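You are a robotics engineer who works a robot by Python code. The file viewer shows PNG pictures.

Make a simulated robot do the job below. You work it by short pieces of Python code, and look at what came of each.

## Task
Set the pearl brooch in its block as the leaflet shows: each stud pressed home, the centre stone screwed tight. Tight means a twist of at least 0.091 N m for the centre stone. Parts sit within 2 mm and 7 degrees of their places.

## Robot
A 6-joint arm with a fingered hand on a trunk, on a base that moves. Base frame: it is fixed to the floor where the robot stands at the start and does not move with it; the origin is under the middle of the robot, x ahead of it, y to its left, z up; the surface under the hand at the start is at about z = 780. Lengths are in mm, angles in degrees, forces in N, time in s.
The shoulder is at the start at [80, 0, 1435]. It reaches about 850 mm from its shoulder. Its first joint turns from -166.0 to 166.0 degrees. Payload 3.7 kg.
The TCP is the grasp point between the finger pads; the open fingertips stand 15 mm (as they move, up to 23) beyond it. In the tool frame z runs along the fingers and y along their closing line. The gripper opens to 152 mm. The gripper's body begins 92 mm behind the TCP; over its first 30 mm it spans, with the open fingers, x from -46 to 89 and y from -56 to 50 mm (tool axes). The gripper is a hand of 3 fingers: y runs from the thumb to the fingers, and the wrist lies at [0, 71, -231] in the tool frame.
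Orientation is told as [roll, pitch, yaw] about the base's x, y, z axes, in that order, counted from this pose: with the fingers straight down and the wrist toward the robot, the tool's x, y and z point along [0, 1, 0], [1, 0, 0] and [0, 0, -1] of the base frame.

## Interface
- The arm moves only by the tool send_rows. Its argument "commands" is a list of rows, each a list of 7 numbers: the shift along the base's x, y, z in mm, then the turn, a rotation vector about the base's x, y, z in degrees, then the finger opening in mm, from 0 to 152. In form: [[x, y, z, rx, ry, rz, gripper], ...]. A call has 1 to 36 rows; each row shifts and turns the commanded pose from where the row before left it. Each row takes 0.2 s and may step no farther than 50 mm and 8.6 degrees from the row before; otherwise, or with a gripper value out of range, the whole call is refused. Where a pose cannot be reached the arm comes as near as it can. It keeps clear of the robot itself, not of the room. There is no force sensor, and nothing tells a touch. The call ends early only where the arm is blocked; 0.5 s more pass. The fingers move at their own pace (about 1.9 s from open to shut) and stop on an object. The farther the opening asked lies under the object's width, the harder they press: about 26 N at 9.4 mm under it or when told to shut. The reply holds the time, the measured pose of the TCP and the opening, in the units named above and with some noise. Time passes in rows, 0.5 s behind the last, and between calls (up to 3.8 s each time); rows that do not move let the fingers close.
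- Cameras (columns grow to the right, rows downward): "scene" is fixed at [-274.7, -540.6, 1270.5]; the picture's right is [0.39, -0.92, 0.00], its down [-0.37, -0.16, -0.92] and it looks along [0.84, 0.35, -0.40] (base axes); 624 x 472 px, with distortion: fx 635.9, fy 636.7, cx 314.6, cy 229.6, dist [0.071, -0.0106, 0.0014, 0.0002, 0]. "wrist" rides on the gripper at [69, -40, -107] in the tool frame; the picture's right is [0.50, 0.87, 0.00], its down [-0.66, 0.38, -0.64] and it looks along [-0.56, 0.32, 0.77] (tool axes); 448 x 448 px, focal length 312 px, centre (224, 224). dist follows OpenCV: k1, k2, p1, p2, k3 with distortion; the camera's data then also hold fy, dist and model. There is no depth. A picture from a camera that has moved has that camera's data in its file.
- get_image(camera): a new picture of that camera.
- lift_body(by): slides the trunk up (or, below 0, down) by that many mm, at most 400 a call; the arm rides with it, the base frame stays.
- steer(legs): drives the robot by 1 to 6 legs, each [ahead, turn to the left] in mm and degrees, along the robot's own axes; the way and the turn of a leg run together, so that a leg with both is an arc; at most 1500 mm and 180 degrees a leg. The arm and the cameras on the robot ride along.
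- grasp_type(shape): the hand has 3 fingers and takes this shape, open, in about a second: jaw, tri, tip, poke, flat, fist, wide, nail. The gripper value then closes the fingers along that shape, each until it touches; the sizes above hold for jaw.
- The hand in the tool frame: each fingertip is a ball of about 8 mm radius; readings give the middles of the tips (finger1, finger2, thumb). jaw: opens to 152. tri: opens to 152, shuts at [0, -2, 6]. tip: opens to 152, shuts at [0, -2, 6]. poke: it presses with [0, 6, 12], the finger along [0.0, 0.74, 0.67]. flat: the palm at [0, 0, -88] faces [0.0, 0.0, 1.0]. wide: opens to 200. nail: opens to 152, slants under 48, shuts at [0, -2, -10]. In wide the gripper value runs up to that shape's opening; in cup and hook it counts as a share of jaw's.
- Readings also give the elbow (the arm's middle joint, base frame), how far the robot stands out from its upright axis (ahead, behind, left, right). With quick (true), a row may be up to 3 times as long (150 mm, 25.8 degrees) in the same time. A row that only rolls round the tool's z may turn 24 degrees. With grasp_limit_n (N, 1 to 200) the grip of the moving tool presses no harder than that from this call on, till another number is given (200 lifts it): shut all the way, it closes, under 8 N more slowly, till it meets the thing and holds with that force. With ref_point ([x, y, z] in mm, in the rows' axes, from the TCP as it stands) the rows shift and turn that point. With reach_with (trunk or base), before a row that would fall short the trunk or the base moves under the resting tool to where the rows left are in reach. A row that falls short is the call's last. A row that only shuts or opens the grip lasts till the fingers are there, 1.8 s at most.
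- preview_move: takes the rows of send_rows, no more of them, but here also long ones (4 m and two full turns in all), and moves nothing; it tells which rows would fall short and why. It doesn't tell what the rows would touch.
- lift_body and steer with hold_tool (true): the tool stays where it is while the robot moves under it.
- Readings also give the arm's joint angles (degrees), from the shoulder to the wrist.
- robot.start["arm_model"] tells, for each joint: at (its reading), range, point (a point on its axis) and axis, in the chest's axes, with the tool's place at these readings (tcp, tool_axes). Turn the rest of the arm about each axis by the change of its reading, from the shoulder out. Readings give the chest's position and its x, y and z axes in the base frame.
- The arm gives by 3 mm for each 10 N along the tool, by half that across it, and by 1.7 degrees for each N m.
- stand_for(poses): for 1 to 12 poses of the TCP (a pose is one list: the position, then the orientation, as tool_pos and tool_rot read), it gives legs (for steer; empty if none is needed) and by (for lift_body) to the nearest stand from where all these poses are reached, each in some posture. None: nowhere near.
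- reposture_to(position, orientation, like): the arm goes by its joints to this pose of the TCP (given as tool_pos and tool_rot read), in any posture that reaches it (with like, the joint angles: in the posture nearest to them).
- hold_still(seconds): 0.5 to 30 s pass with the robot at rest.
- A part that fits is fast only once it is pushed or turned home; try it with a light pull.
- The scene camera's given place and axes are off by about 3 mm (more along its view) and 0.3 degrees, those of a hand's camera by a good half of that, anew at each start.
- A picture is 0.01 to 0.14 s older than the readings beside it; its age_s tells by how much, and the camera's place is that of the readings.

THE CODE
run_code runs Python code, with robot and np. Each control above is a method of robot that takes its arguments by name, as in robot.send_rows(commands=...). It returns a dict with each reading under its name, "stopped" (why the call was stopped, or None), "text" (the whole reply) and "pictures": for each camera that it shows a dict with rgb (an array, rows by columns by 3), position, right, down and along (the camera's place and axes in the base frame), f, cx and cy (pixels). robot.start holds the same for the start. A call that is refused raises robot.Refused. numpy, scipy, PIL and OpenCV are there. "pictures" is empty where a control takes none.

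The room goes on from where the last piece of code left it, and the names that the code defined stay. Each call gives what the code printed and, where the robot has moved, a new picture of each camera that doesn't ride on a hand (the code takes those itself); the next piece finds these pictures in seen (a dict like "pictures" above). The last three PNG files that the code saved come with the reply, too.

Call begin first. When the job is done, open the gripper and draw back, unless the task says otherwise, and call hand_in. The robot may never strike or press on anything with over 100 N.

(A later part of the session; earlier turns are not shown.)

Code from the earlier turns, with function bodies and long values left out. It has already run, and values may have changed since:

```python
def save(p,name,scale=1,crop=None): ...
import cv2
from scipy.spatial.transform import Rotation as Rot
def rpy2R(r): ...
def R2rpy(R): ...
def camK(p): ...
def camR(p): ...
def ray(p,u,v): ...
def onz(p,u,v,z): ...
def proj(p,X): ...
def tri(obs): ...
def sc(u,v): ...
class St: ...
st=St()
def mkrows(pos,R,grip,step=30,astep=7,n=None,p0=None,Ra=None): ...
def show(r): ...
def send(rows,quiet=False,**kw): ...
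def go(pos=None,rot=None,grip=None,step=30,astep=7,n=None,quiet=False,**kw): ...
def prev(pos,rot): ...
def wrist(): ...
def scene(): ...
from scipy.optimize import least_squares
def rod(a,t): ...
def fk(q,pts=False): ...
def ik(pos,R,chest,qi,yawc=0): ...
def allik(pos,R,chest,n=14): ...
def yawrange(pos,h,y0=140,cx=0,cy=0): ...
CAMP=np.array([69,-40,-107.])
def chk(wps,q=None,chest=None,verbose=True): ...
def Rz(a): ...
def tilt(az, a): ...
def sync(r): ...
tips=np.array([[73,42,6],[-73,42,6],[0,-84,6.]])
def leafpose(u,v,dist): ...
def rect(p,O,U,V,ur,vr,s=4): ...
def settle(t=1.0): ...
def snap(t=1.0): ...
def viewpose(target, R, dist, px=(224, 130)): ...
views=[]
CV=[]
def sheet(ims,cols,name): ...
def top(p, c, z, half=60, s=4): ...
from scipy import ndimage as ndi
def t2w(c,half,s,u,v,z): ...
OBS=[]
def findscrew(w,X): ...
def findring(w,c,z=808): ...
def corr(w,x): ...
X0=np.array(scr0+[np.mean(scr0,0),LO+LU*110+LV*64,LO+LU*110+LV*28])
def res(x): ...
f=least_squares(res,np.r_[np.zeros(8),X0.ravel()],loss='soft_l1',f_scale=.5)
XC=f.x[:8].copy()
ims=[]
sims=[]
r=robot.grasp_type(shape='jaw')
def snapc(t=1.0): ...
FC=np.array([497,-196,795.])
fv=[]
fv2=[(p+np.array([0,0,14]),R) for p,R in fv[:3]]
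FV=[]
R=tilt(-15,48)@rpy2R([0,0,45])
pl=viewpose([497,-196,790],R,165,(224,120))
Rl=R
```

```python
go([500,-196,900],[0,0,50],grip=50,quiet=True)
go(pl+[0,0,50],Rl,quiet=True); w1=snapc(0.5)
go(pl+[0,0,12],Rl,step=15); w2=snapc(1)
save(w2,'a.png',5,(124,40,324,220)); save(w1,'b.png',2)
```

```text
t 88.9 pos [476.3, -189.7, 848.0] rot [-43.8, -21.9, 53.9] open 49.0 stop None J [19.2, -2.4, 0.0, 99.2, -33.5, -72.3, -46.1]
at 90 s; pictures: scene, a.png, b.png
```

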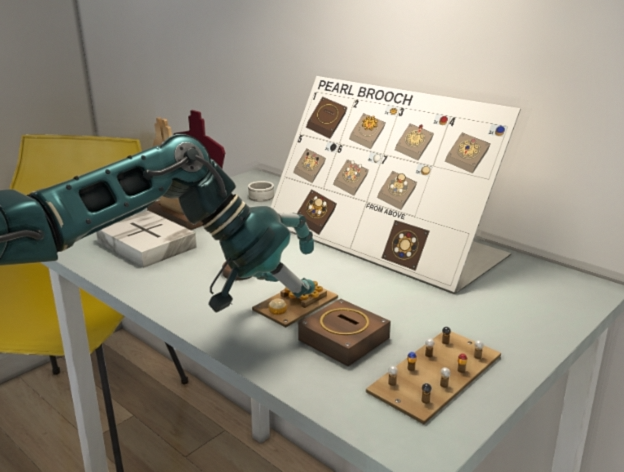

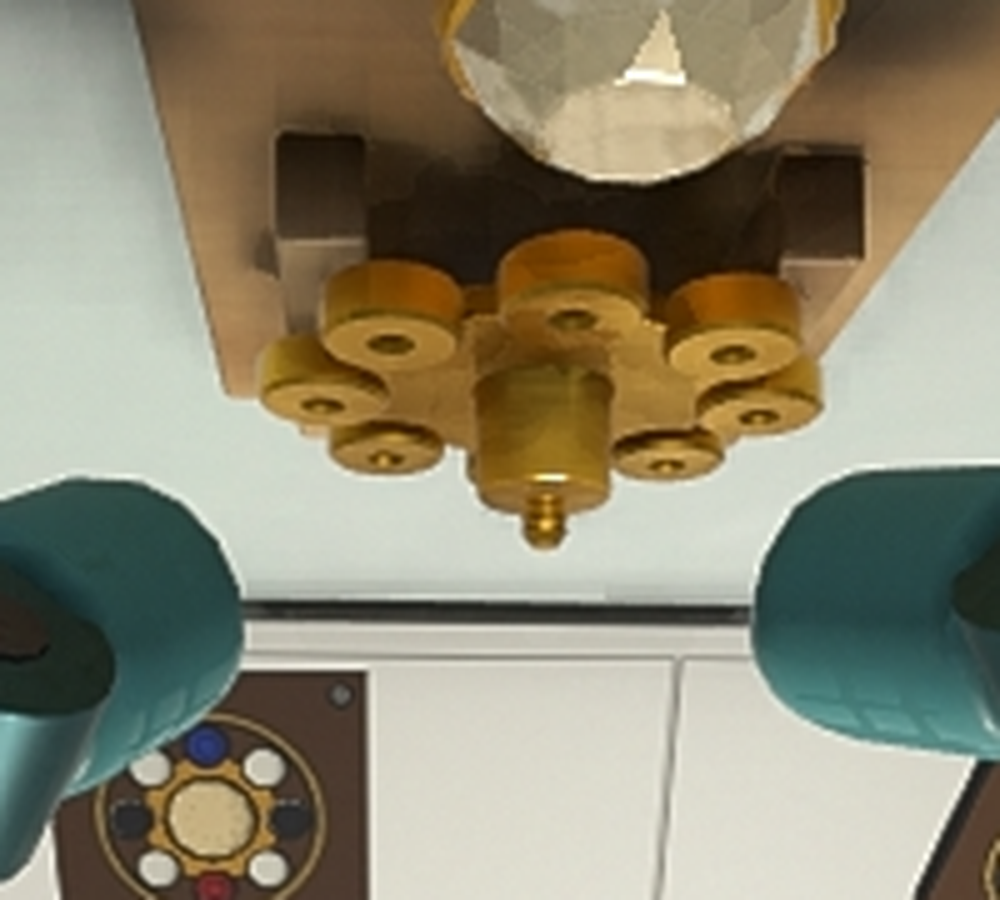

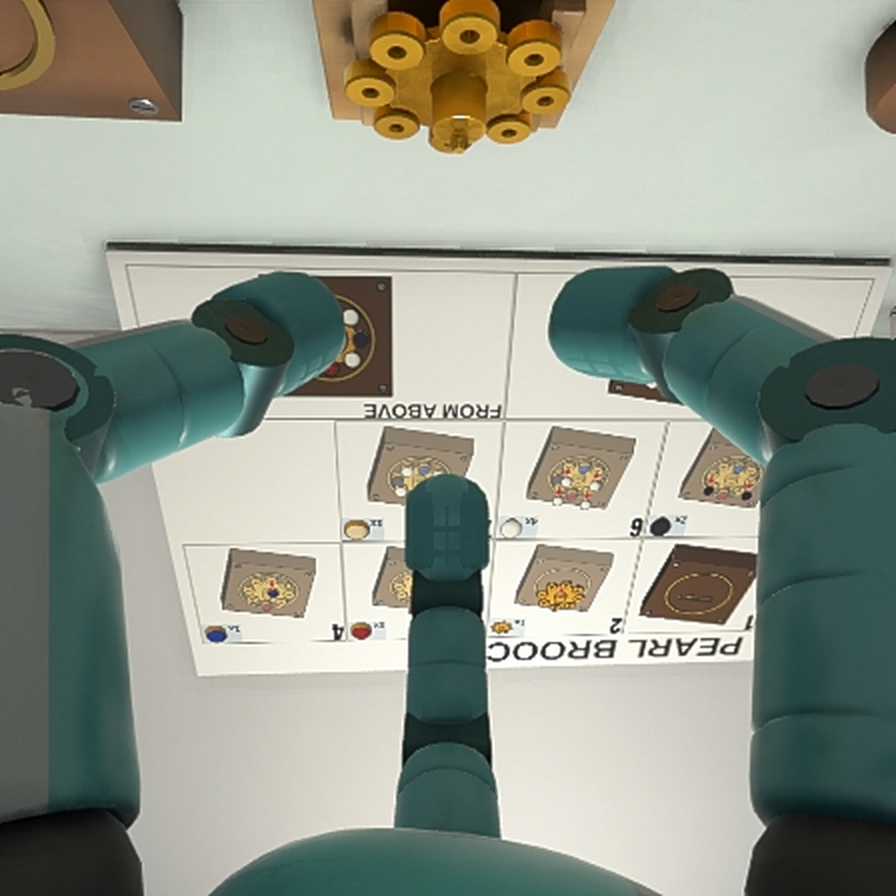

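```python
go(pl+[0,0,60],Rl,quiet=True); go([480,-196,900],[0,0,60],quiet=True)
H=[[(215,74),(360,67),(466,163),(473,309),(375,413),(231,421),(125,326),(117,181),(302,179)],
[(841,84),(982,74),(1089,172),(1097,317),(998,420),(857,430),(749,334),(742,188),(886,188)],
[(1466,84),(1610,77),(1718,173),(1725,320),(1629,424),(1484,435),(1378,337),(1371,193),(1490,216)]]
low={3:(733,355),4:None}
lowpts={4:(572,320),5:(732,355),6:(758,417),7:(664,465),1:(384,458),2:(322,406),3:(392,344),8:(544,540)}
PP=[]
for j in range(9):
    obs=[(FV[i],*proj(FV[i],t2w(FC,40,8,H[i][j][0]-640*i,H[i][j][1],795))[0]) for i in range(3)]
    if j in lowpts: obs.append((w2,124+lowpts[j][0]/5-.4,40+lowpts[j][1]/5-.4))
    X,e=tri(obs);PP.append(X);print(j,X,e)
PP=np.array(PP);c=PP[:8].mean(0);print(c,np.hypot(*(PP[:8]-c)[:,:2].T),np.degrees(np.arctan2((PP[:8]-c)[:,1],(PP[:8]-c)[:,0])))
def lowz(u,v,xy):
    o,r=ray(w2,124+u/5-.4,40+v/5-.4);t=((np.array(xy)-o[:2])@r[:2])/(r[:2]@r[:2]);return o+t*r
d=(w2['position']-c)[:2];d/=np.linalg.norm(d)
print('post top front',lowz(543,478,c[:2]+d*7.5),'post base front',lowz(543,366,c[:2]+d*7.5),'post l/r',lowz(477,495,c[:2]),lowz(610,495,c[:2]))
print('screw l/r',lowz(523,525,c[:2]),lowz(566,525,c[:2]))
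print('cup bottom',lowz(572,230,c[:2]+d*30),'cup top',lowz(572,285,c[:2]+d*30),'cup l/r',lowz(499,300,c[:2]+d*23.6),lowz(648,300,c[:2]+d*23.6))
```

```text
0 [ 523.29 -182.82  801.52] [0.19, 0.65, 0.51]
1 [ 522.05 -203.26  801.56] [3.67, 3.5, 3.85, 10.88]
2 [ 514.45 -213.8   795.44] [1.67, 1.76, 2.85, 5.25]
3 [ 498.95 -211.25  792.47] [4.32, 1.74, 1.43, 5.76]
4 [ 485.77 -196.74  795.13] [6.1, 4.12, 3.22, 12.97]
5 [ 483.14 -180.33  799.92] [4.53, 4.16, 3.32, 11.77]
6 [ 492.97 -171.37  803.76] [1.08, 1.69, 1.66, 4.18]
7 [ 507.88 -174.33  806.13] [2.71, 1.3, 1.36, 4.43]
8 [ 504.5  -191.31  812.78] [1.21, 0.17, 0.55, 0.76]
[ 503.56 -191.74  799.49] [21.65 21.78 24.6  20.05 18.48 23.39 22.96 17.93] [  24.32  -31.95  -63.73 -103.3  -164.29  150.81  117.48   76.08]
post top front [ 496.54 -188.83  808.72] post base front [ 496.55 -188.79  797.62] post l/r [ 502.08 -197.06  808.05] [ 505.05 -183.79  808.23]
screw l/r [ 503.37 -192.53  811.14] [ 504.32 -188.23  811.2 ]
cup bottom [ 475.12 -181.29  795.1 ] cup top [ 475.12 -181.31  799.77] cup l/r [ 479.92 -188.87  798.13] [ 482.25 -176.08  798.6 ]
at 93 s; pictures: scene
```

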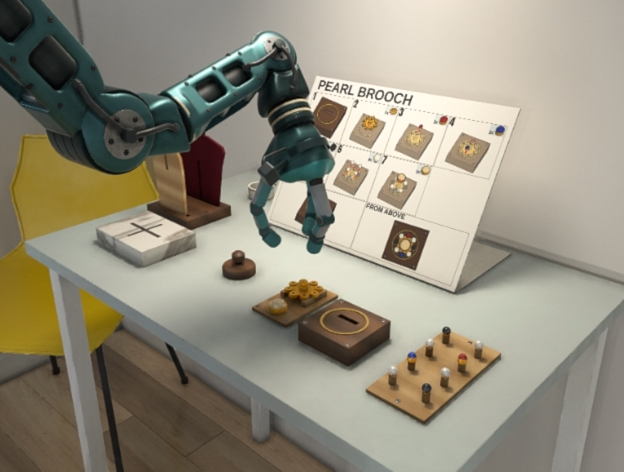

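```python
lowpts={5:(572,320),6:(732,355),7:(758,417),0:(664,465),2:(384,458),3:(322,406),4:(392,344),8:(544,540)}
PP=[]
for j in range(9):
    obs=[(FV[i],*proj(FV[i],t2w(FC,40,8,H[i][j][0]-640*i,H[i][j][1],795))[0]) for i in range(3)]
    if j in lowpts: obs.append((w2,124+lowpts[j][0]/5-.4,40+lowpts[j][1]/5-.4))
    X,e=tri(obs);PP.append(X);print(j,X,e)
PP=np.array(PP);c=PP[:8].mean(0);print(c,np.hypot(*(PP[:8]-c)[:,:2].T),np.degrees(np.arctan2((PP[:8]-c)[:,1],(PP[:8]-c)[:,0])))
FRC=c.copy()
d=(w2['position']-c)[:2];d/=np.linalg.norm(d)
print('post top front',lowz(543,478,c[:2]+d*7),'post base front',lowz(543,366,c[:2]+d*7),'post l/r',lowz(477,495,c[:2]),lowz(610,495,c[:2]))
print('cup bottom',lowz(572,230,c[:2]+d*29.5),'cup top',lowz(572,285,c[:2]+d*29.5))
RC=np.array([398,-425,800.])
rv=[]
for yaw,t,az,dist,px in [(55,0,0,200,(224,130)),(90,0,0,200,(224,130)),(115,0,0,200,(224,130))]:
    R=tilt(az,t)@rpy2R([0,0,yaw]);p=viewpose(RC,R,dist,px);rv.append((p,R))
print(chk(rv))
```

```text
0 [ 524.61 -181.95  799.15] [1.02, 0.62, 0.57, 0.76]
1 [ 524.01 -200.    801.94] [0.18, 0.45, 0.42]
2 [ 513.9  -212.25  799.16] [1.12, 0.57, 0.32, 1.02]
3 [ 496.11 -213.07  799.46] [1.08, 0.64, 0.23, 1.29]
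4 [ 483.58 -201.24  799.3 ] [1.07, 0.46, 0.15, 1.19]
5 [ 482.31 -183.94  799.5 ] [0.99, 0.59, 0.34, 1.07]
6 [ 494.   -171.03  799.39] [1.01, 0.47, 0.24, 0.92]
7 [ 511.63 -170.13  799.21] [0.94, 0.33, 0.32, 0.78]
8 [ 504.5  -191.31  812.78] [1.21, 0.17, 0.55, 0.76]
[ 503.77 -191.7   799.64] [23.02 21.87 22.91 22.7  22.34 22.82 22.87 22.97] [  25.08  -22.31  -63.76 -109.71 -154.7   160.12  115.3    69.97]
post top front [ 497.21 -188.98  808.49] post base front [ 497.22 -188.95  797.34] post l/r [ 502.26 -197.11  807.99] [ 505.24 -183.82  808.17]
cup bottom [ 475.8  -181.44  794.76] cup top [ 475.8  -181.46  799.46]
[ 399. -425.  877.] [-0.  0. 55.] q [ 46.  41.   0.  50. -39. -84. -99.] worst 0.0
[ 399. -424.  877.] [-0.  0. 90.] q [  48.   32.    0.   66.  -27.  -69. -135.] worst 0.0
[ 398. -424.  877.] [  0.   0. 115.] q [  51.   29.    0.   72.  -10.  -62. -165.] worst 0.0
4.4983683000044955e-11
at 93 s; pictures: none, as the robot has not moved
```

```python
go(grip=100,quiet=True)
RV=[]
for p,R in rv:
    go(p,R,quiet=True); RV.append(snapc(1.5))
sheet([cv2.resize(np.asarray(w['rgb'])[0:300,40:408],None,fx=1.7,fy=1.7,interpolation=cv2.INTER_CUBIC) for w in RV],3,'a.png')
sheet([top(w,RC,800,100,3) for w in RV],3,'b.png')
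R=tilt(-5,45)@rpy2R([0,0,55]);pl=viewpose([385,-415,795],R,170,(224,115));Rl=R
print(pl,pl+R@CAMP,R2rpy(R))
chk([(pl+[0,0,50],[0,0,55]),(pl+[0,0,50],R),(pl,R)])
```

```text
[ 362.13 -412.77  845.49] [ 230.57 -401.4   864.75] [-40.89 -20.7   62.79]
[ 362. -413.  895.] [ 0.  0. 55.] q [  48.   33.    0.   68.  -39.  -91. -107.] worst 0.0
[ 362. -413.  895.] [-41. -21.  63.] q [  66.   13.    0.   92.    0.  -65. -107.] worst 0.0
[ 362. -413.  845.] [-41. -21.  63.] q [  66.   12.    0.   82.    0.  -55. -107.] worst 0.0
at 103 s; pictures: scene, a.png, b.png
```

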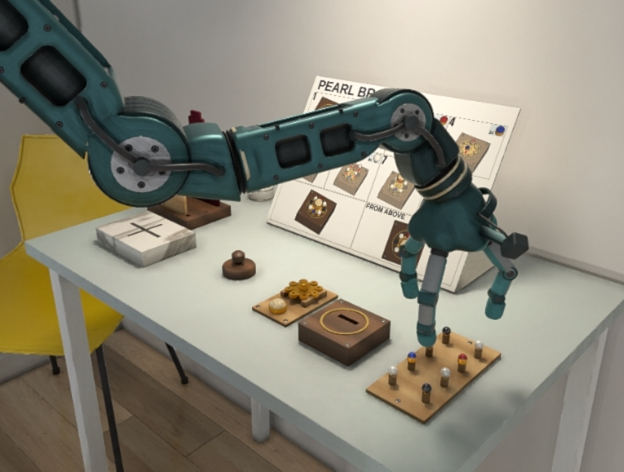

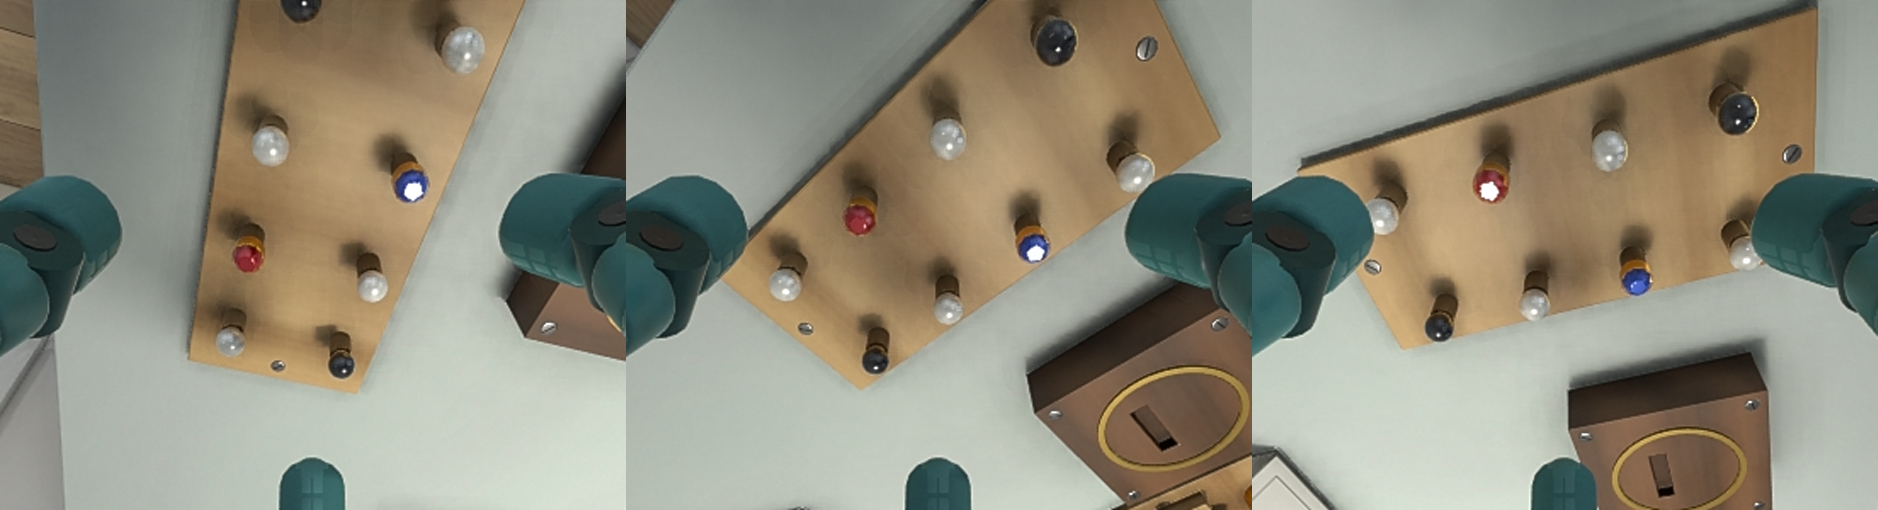

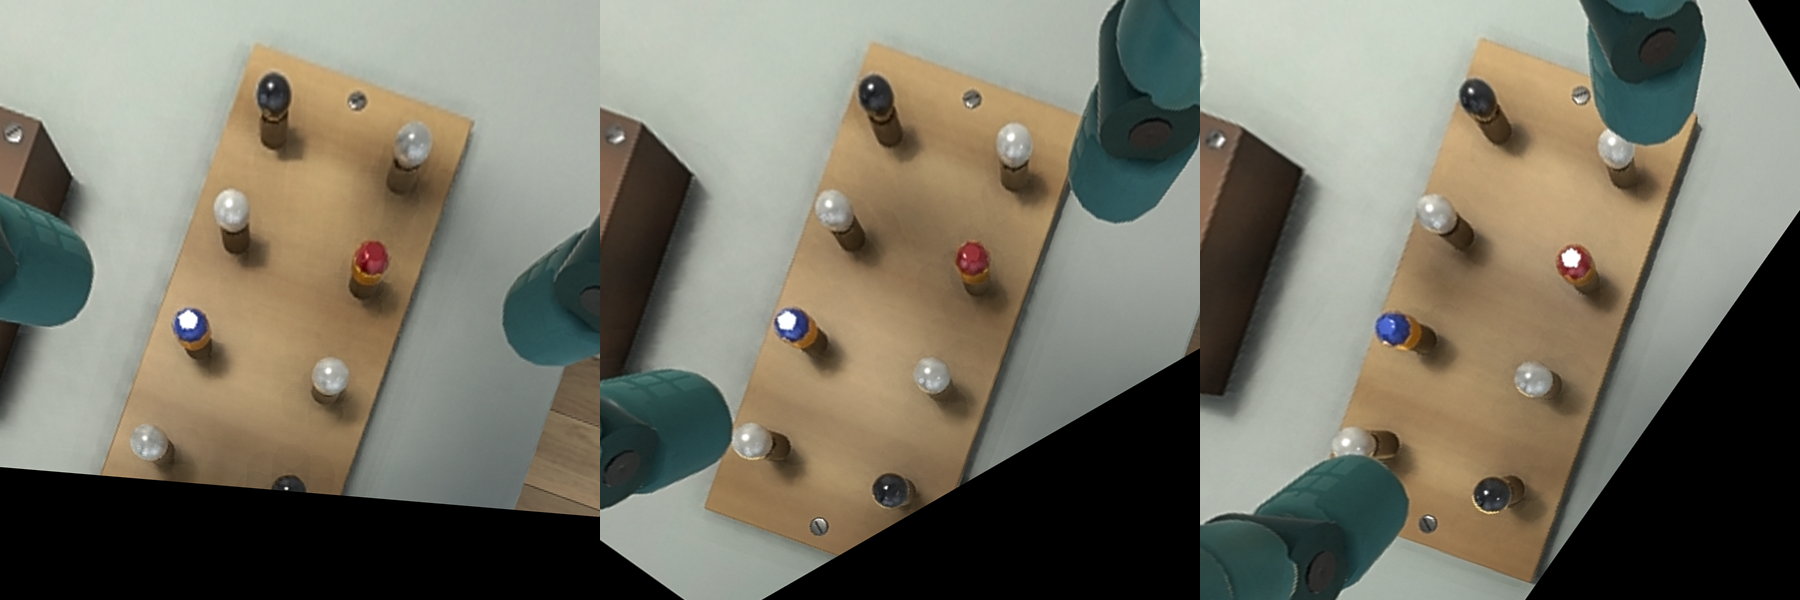

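```python
go(pl+[0,0,50],[0,0,55],grip=60,quiet=True); go(pl+[0,0,50],Rl,quiet=True)
go(pl+[0,0,12],Rl,step=15); w3=snapc(1.5); RV.append(w3)
save(w3,'a.png',4,(94,0,354,220))
go(pl+[0,0,60],Rl,quiet=True); go([420,-330,910],[0,0,70],quiet=True)
```

```text
t 108.0 pos [361.8, -412.6, 855.0] rot [-41.0, -20.9, 62.9] open 59.0 stop None J [66.2, 12.4, 0.0, 84.1, 0.8, -56.8, -107.6]
at 112 s; pictures: scene, a.png
```

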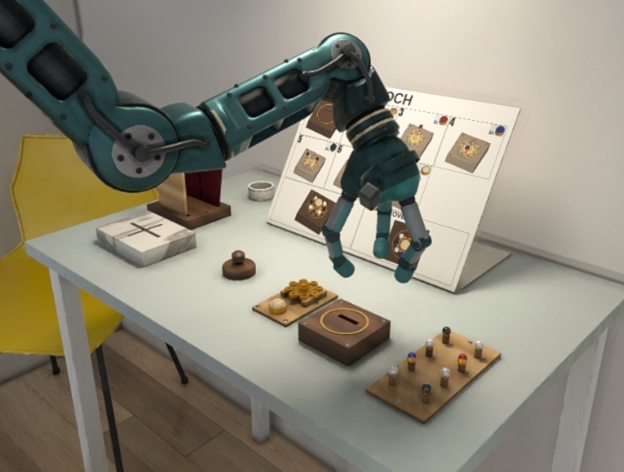

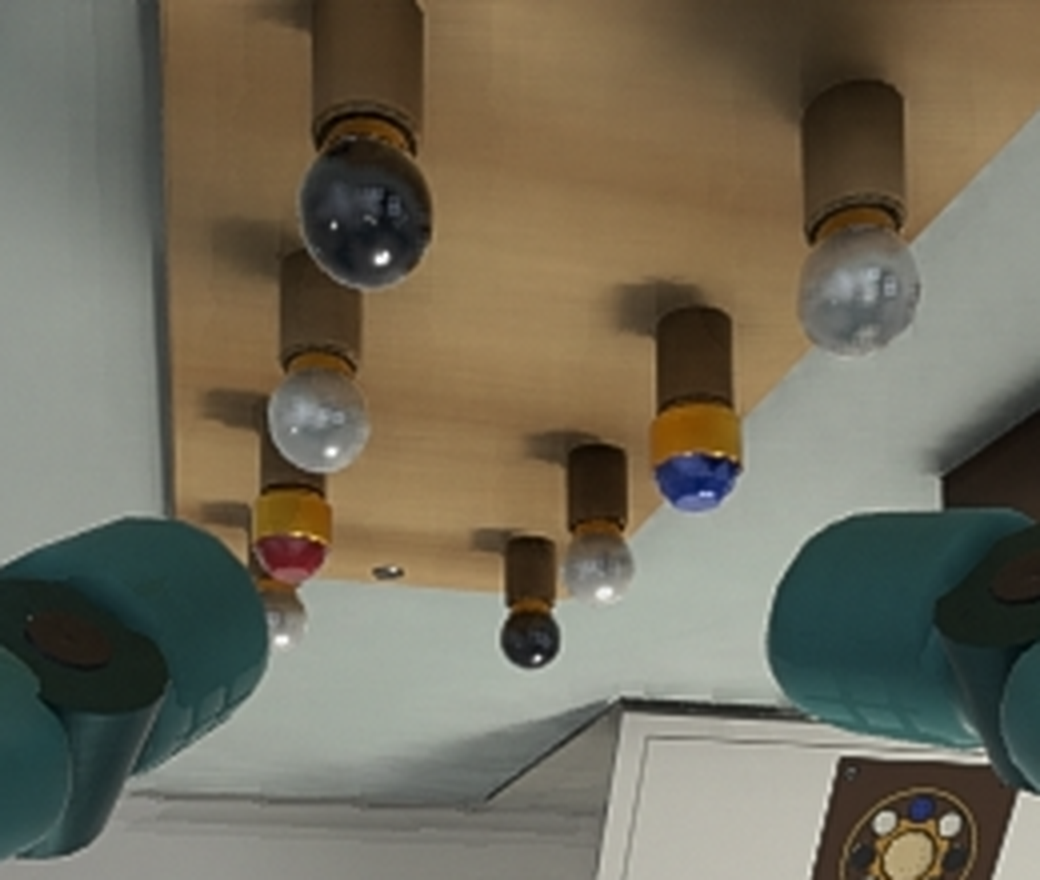

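```python
def virt(w,X,half=10,s=10):
    # picture on the plane through X square to the line of sight; up = world up
    X=np.array(X,float);n=X-w['position'];D=np.linalg.norm(n);n/=D
    U=np.cross(n,[0,0,1.]);U/=np.linalg.norm(U);Vv=np.cross(n,U)
    return rect(w,X,U,Vv,(-half,half),(-half,half),s),U,Vv,D
def fitball(w,X,r0=5.5,amask=None,dbg=None,band=1.5,fixr=False):
    im,U,Vv,D=virt(w,X);g=cv2.GaussianBlur(im.astype(np.float32),(0,0),1.5)
    cc=np.array([100.,100.]);rad=r0*10
    angs=np.array([a for a in range(0,360,6) if amask is None or amask(a)])
    for it in range(3):
        P=[];b=band if it<2 else 0.8
        for a in angs:
            rr=np.arange(rad-b*10,rad+b*10,.5);d=np.array([np.cos(np.radians(a)),-np.sin(np.radians(a))])
            pr=np.stack([ndi.map_coordinates(g[...,k],[cc[1]+rr*d[1],cc[0]+rr*d[0]],order=1) for k in range(3)],1)
            gr=np.gradient(pr,axis=0);gm=np.abs(gr).sum(1)+2*np.abs(gr[:,0]-gr[:,2]);P.append(cc+d*rr[gm.argmax()])
        P=np.array(P)
        f=least_squares(lambda x:np.r_[np.hypot(*(P-x[:2]).T)-x[2],(x[2]-r0*10)*(5 if fixr else .1)],[*cc,rad],loss='cauchy',f_scale=1.5);cc=f.x[:2];rad=f.x[2]
    if dbg is not None:
        im=im.copy();cv2.circle(im,(int(cc[0]*16),int(cc[1]*16)),int(rad*16),(0,255,0),1,cv2.LINE_AA,4);dbg.append(im)
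    Y=X+U*(cc[0]/10-10)+Vv*(cc[1]/10-10)
    return proj(w,Y)[0],rad/10
pk=dict(K1=[(274,93),(876,95),(1477,98),(530,640)],Pa=[(413,144),(1014,145),(1615,149),None],Pb=[(232,210),(834,210),(1436,214),(600,570)],red=[(371,258),(972,258),(1574,261),None],blue=[(190,324),(792,324),(1393,328),None],Pc=[(330,376),(932,375),(1533,379),(319,420)],Pd=[(149,441),(751,440),None,(859,290)],K2=[None,(890,491),(1491,494),(366,212)])
STUD={};dbg=[];BOBS={}
for n,L in pk.items():
    obs=[]
    for i,q in enumerate(L):
        if q is None: continue
        obs.append((RV[i],*(proj(RV[i],t2w(RC,100,3,q[0]-600*i,q[1],800))[0] if i<3 else (94+q[0]/4-.4,q[1]/4-.4))))
    X,e=tri(obs)
    if n not in('red','blue'):
        o2=[];rs=[]
        for w,u,v in obs:
            uv,r_=fitball(w,X,5.5,dbg=dbg);o2.append((w,*uv));rs.append(round(r_,2))
        X,e=tri(o2);print(rs);BOBS[n]=o2
    STUD[n]=X;print(n,X,e)
sheet(dbg,7,'a.png')
def lz(w,u,v,xy):
    o,r=ray(w,u,v);t=((np.array(xy)-o[:2])@r[:2])/(r[:2]@r[:2]);return o+t*r
def l3(u,v,n,fr=0):
    X=STUD[n];d=(w3['position']-X)[:2];d/=np.linalg.norm(d);return lz(w3,94+u/4-.4,v/4-.4,X[:2]+d*fr)
print('blue cup bottom',l3(695,402,'blue',5.3),'cup top',l3(695,452,'blue',5.3),'table',l3(698,500,'blue'),'l/r',l3(651,450,'blue'),l3(741,450,'blue'))
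print('Pd tube top',l3(855,200,'Pd',4.7),'tube bottom',l3(855,80,'Pd',4.7),'collar bottom',l3(856,210,'Pd',3.7),'l/r',l3(804,200,'Pd'),l3(906,200,'Pd'))
```

```text
[np.float64(5.61), np.float64(5.51), np.float64(5.58), np.float64(5.66)]
K1 [ 463.39 -417.69  803.52] [1.51, 0.13, 1.18, 0.63]
[np.float64(6.14), np.float64(6.07), np.float64(6.07)]
Pa [ 450.58 -463.05  798.17] [0.56, 0.24, 0.8]
[np.float64(5.93), np.float64(5.93), np.float64(5.98), np.float64(6.34)]
Pb [ 426.04 -404.11  802.85] [1.67, 0.21, 1.0, 0.88]
red [ 412.09 -449.05  798.96] [0.44, 0.36, 0.8]
blue [ 389.68 -388.68  799.53] [0.61, 0.48, 0.94]
[np.float64(5.9), np.float64(5.77), np.float64(5.87), np.float64(5.88)]
Pc [ 371.66 -436.01  804.2 ] [1.51, 0.33, 1.28, 0.58]
[np.float64(5.94), np.float64(5.96), np.float64(5.85)]
Pd [ 350.33 -376.91  804.32] [1.31, 0.76, 0.6]
[np.float64(5.54), np.float64(5.6), np.float64(5.72)]
K2 [ 334.33 -423.06  804.51] [0.51, 0.96, 0.47]
blue cup bottom [ 384.52 -391.2   798.04] cup top [ 384.53 -391.29  804.57] table [ 389.8  -390.67  808.61] l/r [ 389.88 -396.64  801.63] [ 389.33 -385.11  802.34]
Pd tube top [ 345.82 -378.36  798.18] tube bottom [ 345.77 -378.07  786.17] collar bottom [ 346.79 -378.1   798.55] l/r [ 351.15 -382.27  794.34] [ 349.36 -372.82  796.1 ]
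at 112 s; pictures: a.png
```

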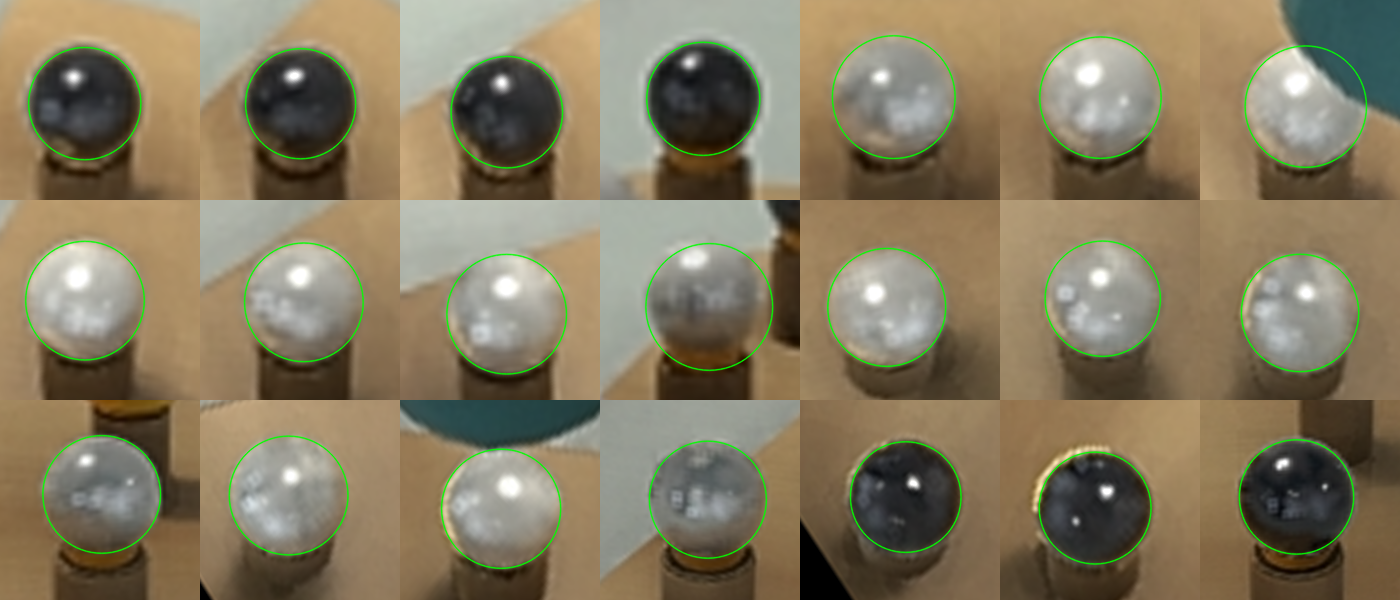

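```python
for w in CV+FV+RV:
    R=rpy2R(w['tr']); print(R.T@(w['position']-w['tp']), Rot.from_matrix(R.T@camR(w)@(rpy2R(CV[0]['tr']).T@camR(CV[0])).T).as_rotvec(degrees=True))
RCAM=rpy2R(CV[0]['tr']).T@camR(CV[0]); 
def cmdcam(w,p,R):
    w2=dict(w);w2['position']=p+R@CAMP;w2['right'],w2['down'],w2['along']=(R@RCAM).T;return w2
CC=[cmdcam(w,p+np.array([0,0,15 if i in(5,7) else 0]),R) for i,(w,(p,R)) in enumerate(zip(CV,views))]
def res(x):
    P=x[8:].reshape(-1,3);C=[corr(w,x[:8]) for w in CC]
    return np.r_[np.concatenate([proj(C[i],P[j])[0]-uv for i,j,uv in OBS]),x[:3]/2*.3,x[3:6]/.4*.3,x[6]/.3*.3,(x[7]+.5)/.1*.3]
f=least_squares(res,np.r_[np.zeros(8),X0.ravel()],loss='soft_l1',f_scale=.5)
print(f.x[:8]);print(f.x[8:].reshape(-1,3));rs=f.fun[:-8].reshape(-1,2);print(rs.std(0))
for i in range(10): print(i,np.array([r for r,o in zip(rs,OBS) if o[0]==i]).mean(0))
```

```text
[  69.24  -38.7  -106.89] [0. 0. 0.]
[  67.64  -37.76 -106.55] [-0.02 -0.   -0.02]
[  66.98  -37.83 -107.94] [ 0.    0.06 -0.28]
[  68.37  -38.81 -107.98] [ 0.07 -0.05 -0.21]
[  68.41  -39.13 -106.38] [-0.07 -0.08 -0.2 ]
[  69.36  -38.74 -108.32] [ 0.04  0.05 -0.11]
[  68.66  -38.56 -106.59] [-0.06  0.   -0.03]
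[  68.19  -38.57 -106.82] [ 0.01  0.1  -0.12]
[  70.1   -40.72 -107.23] [-0.01 -0.01 -0.02]
[  68.74  -38.46 -107.78] [ 0.04 -0.07 -0.01]
[  68.72  -38.66 -105.86] [ 0.15  0.25 -0.22]
[  69.23  -39.17 -104.84] [ 0.11  0.28 -0.14]
[  69.06  -38.56 -106.79] [ 0.14  0.36 -0.12]
[  69.73  -38.56 -105.81] [ 0.14  0.31 -0.31]
[  68.82  -39.56 -105.4 ] [ 0.11  0.25 -0.15]
[  70.13  -39.8  -104.19] [ 0.17  0.28 -0.2 ]
[  68.35  -38.56 -105.61] [ 0.07  0.26 -0.14]
[-1.12 -4.33  1.82 -0.69 -0.02 -0.27  0.36 -0.49]
[[ 475.46 -266.37  807.74]
 [ 449.32 -337.51  808.44]
 [ 378.49 -312.15  806.98]
 [ 403.93 -241.    807.61]
 [ 426.61 -289.28  809.36]
 [ 672.27 -310.35  840.36]
 [ 680.99 -280.56  868.83]]
[0.93 0.66]
0 [0.33 0.06]
1 [-0.26 -0.5 ]
2 [-1.35  0.67]
3 [-0.4   0.59]
4 [ 2.11 -0.11]
5 [ 1.01 -0.23]
6 [-0.3  -0.64]
7 [-0.34  0.49]
8 [-0.3  -0.86]
9 [0.52 0.65]
at 112 s; pictures: none, as the robot has not moved
```

```python
def uncorr(w,x):
    w2_=dict(w);Rc=camR(w)@Rot.from_rotvec(x[3:6],degrees=True).as_matrix().T
    w2_['position']=w['position']-Rc@x[:3];w2_['right'],w2_['down'],w2_['along']=Rc.T
    w2_['f']=312.4;w2_['cx']=224.;w2_['cy']=224.;return w2_
ALLV=CV+[uncorr(w,XC) for w in FV+[w2]+RV]
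OB=[(i,'s%d'%j,uv) for i,j,uv in OBS if j<5]
P0={'s%d'%j:X0[j] for j in range(5)}
for j in range(9):
    for i in range(3): OB.append((10+i,'h%d'%j,proj(FV[i],t2w(FC,40,8,H[i][j][0]-640*i,H[i][j][1],795))[0]))
    if j in lowpts: OB.append((13,'h%d'%j,np.array([124+lowpts[j][0]/5-.4,40+lowpts[j][1]/5-.4])))
    P0['h%d'%j]=PP[j]
for n,o in BOBS.items():
    for w,u,v in o:
        i=[k for k in range(4) if RV[k] is w][0];OB.append((14+i,n,np.array([u,v])))
    P0[n]=STUD[n]
# pearls and holes seen in the block views
dbg=[]
for i,w in enumerate(CV):
    wc=corr(w,XC)
    for n in ['K1','Pb','Pd']:
        u,v=proj(wc,STUD[n])[0]
        if 15<u<430 and 15<v<400 and not (u<60 and 50<v<160) and not (u<25+max(0,v-220)*.3 and v>50):
            uv,r_=fitball(wc,STUD[n],5.7,dbg=dbg,band=2);OB.append((i,n,uv))
sheet(dbg,7,'a.png')
names=list(P0)
def bundle(free=0,verbose=True):
    nv=len(ALLV)
    def res(x):
        P=dict(zip(names,x[8:8+3*len(names)].reshape(-1,3)));C=[corr(w,x[:8]) for w in ALLV]
        ex=[]
        if free:
            D=x[8+3*len(names):].reshape(-1,3)
            for c_,d_ in zip(C,D): c_['position']=c_['position']+d_
            ex=D.ravel()/free*.3
        out=[]
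        CR=[camR(c_) for c_ in C]
        for i,j,uv in OB:
            c_=C[i];Y=(P[j]-c_['position'])@CR[i];out.append(Y[:2]/Y[2]*c_['f']+[c_['cx'],c_['cy']]-uv)
        return np.r_[np.concatenate(out),x[:3]/2*.3,x[3:6]/.3*.3,x[6]/.5*.3,(x[7]+.5)/.1*.3,ex]
    f=least_squares(res,np.r_[np.zeros(8),np.concatenate([P0[n] for n in names]),np.zeros(3*nv if free else 0)],loss='soft_l1',f_scale=.5)
    rs=f.fun[:2*len(OB)].reshape(-1,2);print(f.x[:8],rs.std(0))
    P=dict(zip(names,f.x[8:8+3*len(names)].reshape(-1,3)))
    if verbose:
        for n in names: print(n,P[n])
        for i in range(nv): print(i,np.array([r for r,o in zip(rs,OB) if o[0]==i]).mean(0),f.x[8+3*len(names)+3*i:][:3] if free else '')
    return f.x[:8],P
x1,P1=bundle(0);x2,P2=bundle(.5)
```

```text
[ 0.56 -2.07  1.73  0.21  0.   -0.05 -0.21 -0.5 ] [1.12 0.76]
s0 [ 475.09 -263.02  805.97]
s1 [ 449.51 -334.83  805.78]
s2 [ 377.33 -309.22  806.3 ]
s3 [ 403.02 -237.4   806.66]
s4 [ 426.16 -286.04  807.72]
h0 [ 524.73 -182.12  799.02]
h1 [ 524.04 -200.24  801.68]
h2 [ 513.94 -212.31  799.03]
h3 [ 496.08 -213.27  799.4 ]
h4 [ 483.61 -201.41  799.19]
h5 [ 482.41 -184.22  799.4 ]
h6 [ 494.18 -171.19  799.29]
h7 [ 511.71 -170.37  799.12]
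h8 [ 504.63 -191.29  812.43]
K1 [ 463.75 -418.14  802.97]
Pa [ 450.28 -463.17  798.62]
Pb [ 426.16 -404.96  803.1 ]
Pc [ 371.89 -436.32  804.45]
Pd [ 350.54 -377.64  804.43]
K2 [ 334.81 -422.81  804.37]
0 [0.55 0.38] 
1 [-0.88 -0.81] 
2 [-1.25 -0.3 ] 
3 [0.66 0.23] 
4 [ 0.37 -0.26] 
5 [0.27 0.48] 
6 [-0.91 -0.11] 
7 [-0.65  0.14] 
8 [0.09 1.48] 
9 [ 0.39 -0.55] 
10 [ 1.94 -0.52] 
11 [0.11 1.07] 
12 [-0.19 -0.6 ] 
13 [-1.81  0.13] 
14 [-2.44  0.51] 
15 [ 0.11 -0.25] 
16 [0.02 1.69] 
17 [ 0.18 -0.32] 
[-0.11 -1.57  1.18 -0.02  0.05  0.03  0.06 -0.51] [0.14 0.16]
s0 [ 475.16 -263.46  808.41]
s1 [ 449.45 -334.82  808.35]
s2 [ 378.03 -309.19  808.3 ]
s3 [ 403.79 -237.72  808.38]
s4 [ 426.63 -286.32  809.8 ]
h0 [ 525.06 -182.54  800.59]
h1 [ 525.63 -199.89  801.18]
h2 [ 514.26 -212.66  800.52]
h3 [ 496.63 -213.46  800.65]
h4 [ 484.26 -201.65  800.35]
h5 [ 483.1  -184.4   800.53]
h6 [ 494.76 -171.55  800.55]
h7 [ 512.27 -170.71  800.52]
h8 [ 504.98 -191.84  814.  ]
K1 [ 464.36 -418.15  804.34]
Pa [ 448.09 -463.4   804.32]
Pb [ 426.95 -404.6   803.86]
Pc [ 372.64 -436.27  804.65]
Pd [ 351.4  -377.34  804.25]
K2 [ 335.32 -422.63  804.31]
0 [0.03 0.01] [0.37 0.56 0.32]
1 [ 0.01 -0.  ] [-0.95 -0.25  0.64]
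2 [-0.03 -0.01] [ 0.26 -0.66 -0.17]
3 [0.01 0.01] [-0.19  0.25  0.04]
4 [ 0.   -0.02] [-0.28 -0.24 -0.24]
5 [-0.   -0.01] [-0.02  0.16 -1.18]
6 [-0.04  0.01] [ 0.56 -0.37  0.14]
7 [-0.04  0.01] [-0.01 -0.67  0.8 ]
8 [0.02 0.03] [0.65 0.92 0.28]
9 [ 0.02 -0.02] [-0.72  0.27 -0.4 ]
10 [ 0.02 -0.  ] [ 0.07  1.3  -0.13]
11 [ 0.01 -0.01] [0.33 0.23 0.12]
12 [-0.01 -0.02] [-0.02 -0.54 -0.6 ]
13 [0.01 0.02] [-0.41 -0.57  0.62]
14 [-0.04 -0.02] [ 0.27 -1.1  -0.38]
15 [-0. -0.] [-0.56 -0.2   0.38]
16 [-0.    0.02] [0.35 0.47 0.06]
17 [ 0.07 -0.02] [-0.01  0.74 -0.55]
at 112 s; pictures: a.png
```

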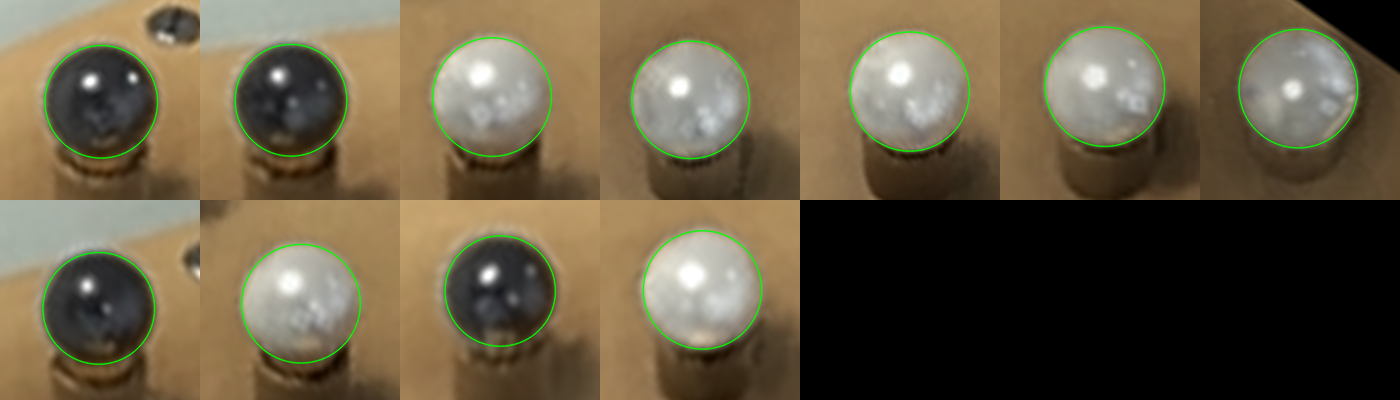

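```python
XC=x2.copy();MAP=dict(P2)
def snapc(t=1.0):
    w=snap(t); c=corr(w,XC); c['raw']=w; c['cmd']=(st.pos.copy(),st.R.copy()); return c
SC=np.array([452,-173,793.])
R=tilt(5,45)@rpy2R([0,0,65]);pl=viewpose(SC,R,160,(224,115));Rl=R
print(pl,pl+R@CAMP,R2rpy(R), (pl+np.array([[33,19,6],[-33,19,6],[0,-38,6.]])@R.T))
e=chk([([470,-180,880],[0,0,65]),([470,-180,845],[0,0,65]),(pl+[0,0,50],R),(pl,R)])
if e<1:
    go([470,-180,880],[0,0,65],grip=70,quiet=True); go([470,-180,845],quiet=True); SV=[snapc(1.5)]
    go(pl+[0,0,50],[0,0,65],quiet=True);go(pl+[0,0,50],R,quiet=True);go(pl+[0,0,5],R,step=15);SV.append(snapc(1.5))
    go(pl+[0,0,60],R,quiet=True)
    save(SV[0],'a.png',4,(104,0,344,240));save(SV[1],'b.png',4,(104,30,344,270))
```

```text
[ 438.18 -173.98  839.38] [ 306.64 -185.63  858.65] [-40.89 -20.7   72.79] [[ 426.09 -141.96  821.65]
 [ 469.23 -171.31  862.07]
 [ 431.89 -207.57  821.71]]
[ 470. -180.  880.] [-0.  0. 65.] q [  15.   25.    0.   80.  -42. -107.  -92.] worst 0.0
[ 470. -180.  845.] [-0.  0. 65.] q [  15.   24.    0.   73.  -40. -102.  -87.] worst 0.0
[ 438. -174.  889.] [-41. -21.  73.] q [ 30.  -8.   0. 115. -17. -72. -81.] worst 0.0
[ 438. -174.  839.] [-41. -21.  73.] q [ 30.  -8.   0. 105. -18. -61. -78.] worst 0.0
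t 119.9 pos [439.8, -172.6, 841.7] rot [-40.9, -20.8, 73.1] open 69.7 stop None J [29.9, -8.4, 0.0, 105.7, -17.9, -61.6, -77.7]
at 122 s; pictures: scene, a.png, b.png
```

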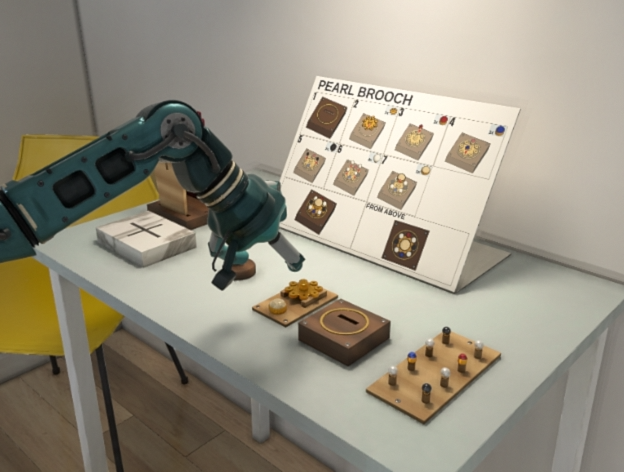

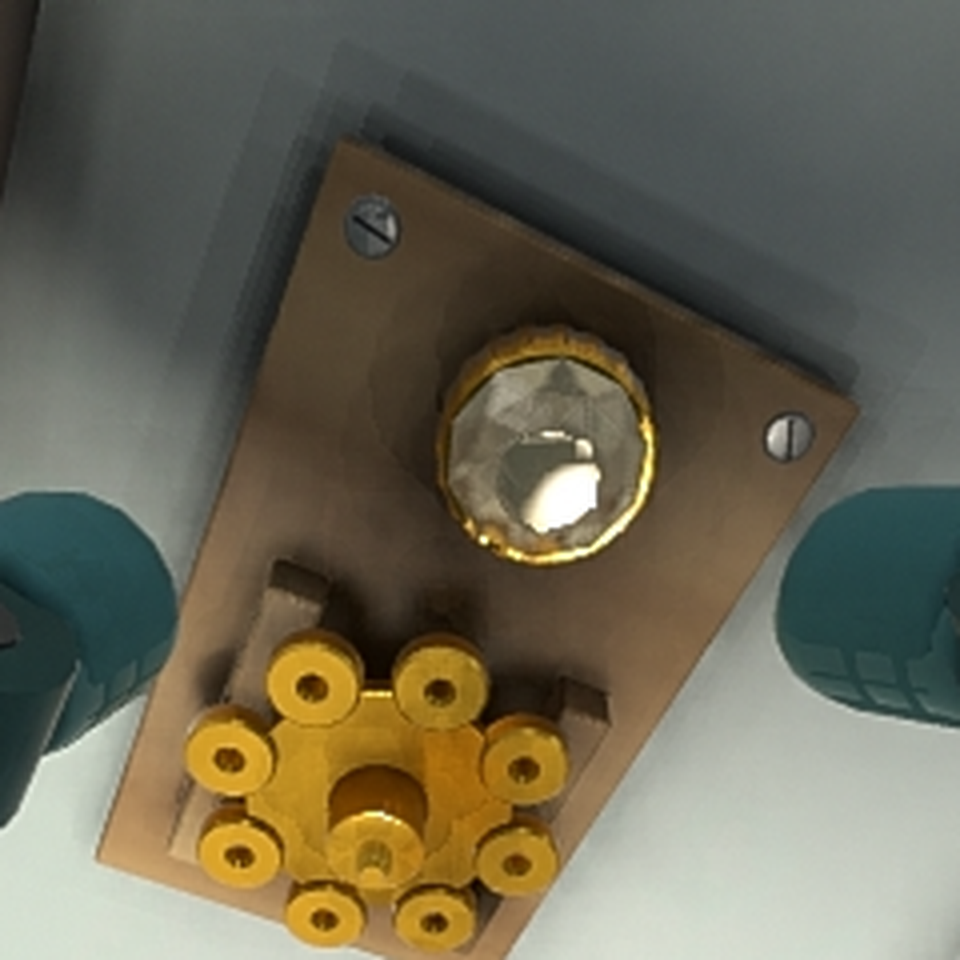

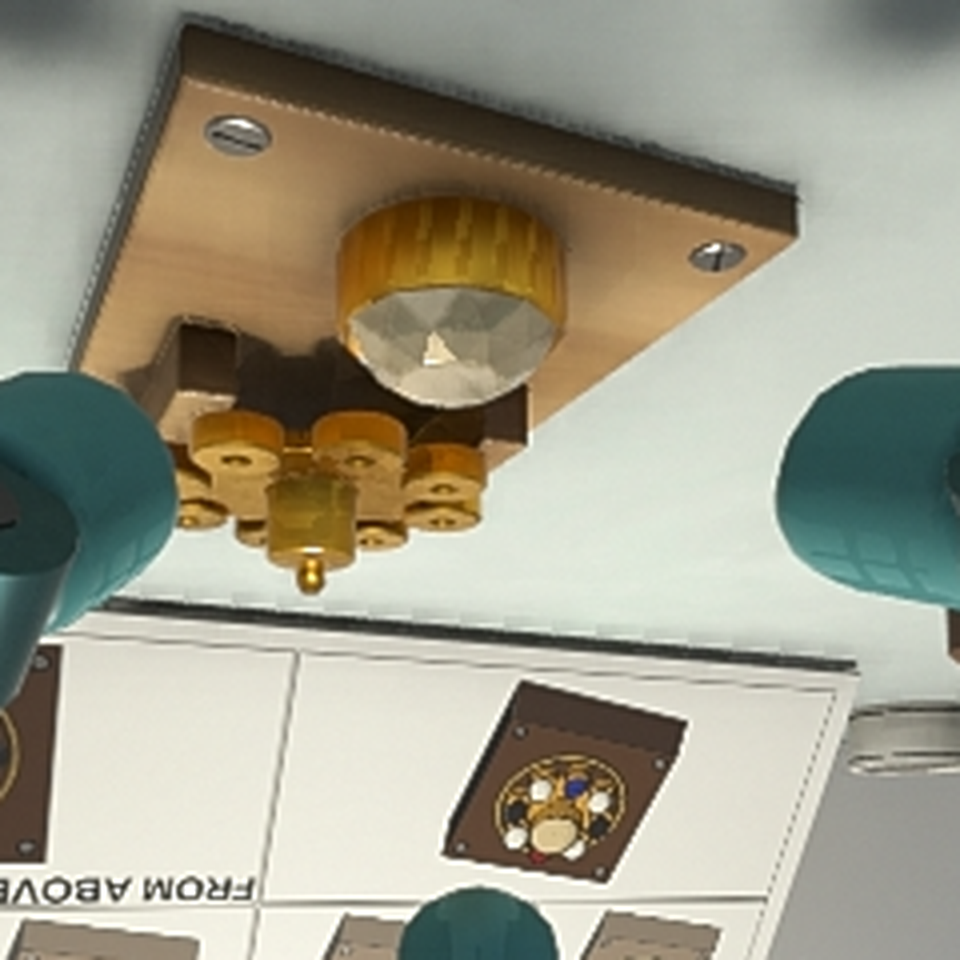

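```python
def loc(w,pairs,sig=0.8):
    X=np.array([p[0] for p in pairs]);uv=np.array([p[1] for p in pairs])
    def res(d):
        c=dict(w);c['position']=w['position']+d;return np.r_[(proj(c,X)-uv).ravel()/.3,d/sig]
    f=least_squares(res,np.zeros(3),loss='soft_l1');c=dict(w);c['position']=w['position']+f.x
    c['shift']=f.x;c['rms']=np.sqrt(np.mean(f.fun[:-3]**2))*.3;return c
cr=lambda u,v,x0,y0,s:(x0+(u+.5)/s-.5,y0+(v+.5)/s-.5)
a=loc(SV[0],[(MAP['h%d'%j],cr(u,v,104,0,4)) for j,(u,v) in {4:(312,688),5:(440,692),6:(524,769),7:(516,863),0:(435,921),1:(323,919),2:(239,855),3:(228,759)}.items()]);print(a['shift'],a['rms'])
b=loc(SV[1],[(MAP['h%d'%j],cr(u,v,104,30,4)) for j,(u,v) in {4:(236,460),5:(358,461),6:(443,488),7:(442,517),8:(311,588)}.items()]);print(b['shift'],b['rms'])
print('screws',tri([(a,*cr(372,227,104,0,4)),(b,*cr(238,135,104,30,4))]),tri([(a,*cr(789,437,104,0,4)),(b,*cr(717,256,104,30,4))]))
X,e=tri([(a,*cr(548,460,104,0,4)),(b,*cr(452,327,104,30,4))]);print('rim centre',X,e)
d=(b['position']-X)[:2];d/=np.linalg.norm(d)
print('l/r',lz(b,*cr(338,320,104,30,4),X[:2]),lz(b,*cr(567,320,104,30,4),X[:2]))
print('bottom',lz(b,*cr(455,196,104,30,4),X[:2]+d*13),'top',lz(b,*cr(452,285,104,30,4),X[:2]+d*13),'table',lz(b,*cr(450,386,104,30,4),X[:2]))
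print('table',tri([(a,*cr(548,481,104,0,4)),(b,*cr(450,386,104,30,4))]))
# block in its own axes
BLK=np.mean([MAP['s%d'%j] for j in range(4)],0)
ang=np.degrees(np.arctan2(*((MAP['s0']+MAP['s1']-MAP['s2']-MAP['s3'])[1::-1])));print(BLK,ang)
EX=Rz(ang)[:,0];EY=Rz(ang)[:,1]
ims=[]
for i in [0,4,5]:
    w=loc(corr(CV[i],XC),[(MAP['s%d'%j],uv) for k,j,uv in OBS if k==i and j<5])
    im=rect(w,[BLK[0],BLK[1],808.1],EY,EX,(24,-24),(24,-8),12).copy()
    for t in range(-20,21,5):
        cv2.line(im,((24-t)*12,0),((24-t)*12,12),(0,255,0),1);cv2.line(im,(0,(24-t)*12),(12,(24-t)*12),(0,255,0),1)
    ims.append(np.clip(im*1.6,0,255).astype(np.uint8))
sheet(ims,3,'a.png')
hs=np.array([MAP['h%d'%j] for j in range(8)]);FRC=hs.mean(0);print(FRC,np.hypot(*(hs-FRC)[:,:2].T),(np.degrees(np.arctan2((hs-FRC)[:,1],(hs-FRC)[:,0]))+45)%45-45)
```

```text
[ 1.1  -0.55  0.62] 0.19218915242659612
[-0.16  0.48  0.14] 0.357566491914776
screws (array([ 429.94, -196.23,  785.67]), [0.05, 0.05]) (array([ 450.05, -141.21,  785.51]), [0.16, 0.16])
rim centre [ 452.42 -173.07  794.46] [0.06, 0.06]
l/r [ 452.09 -186.63  794.27] [ 450.18 -159.65  794.1 ]
bottom [ 439.43 -173.7   785.57] top [ 439.45 -174.04  795.68] table [ 452.44 -173.39  801.7 ]
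table (array([ 452.19, -173.4 ,  801.8 ]), [0.0, 0.0])
[ 426.61 -286.3   808.36] -19.789839309044606
[ 504.5  -192.11  800.61] [22.68 22.52 22.76 22.76 22.37 22.74 22.74 22.76] [-20.04 -20.21 -19.58 -20.22 -19.76 -19.82 -19.65 -19.96]
at 122 s; pictures: a.png
```

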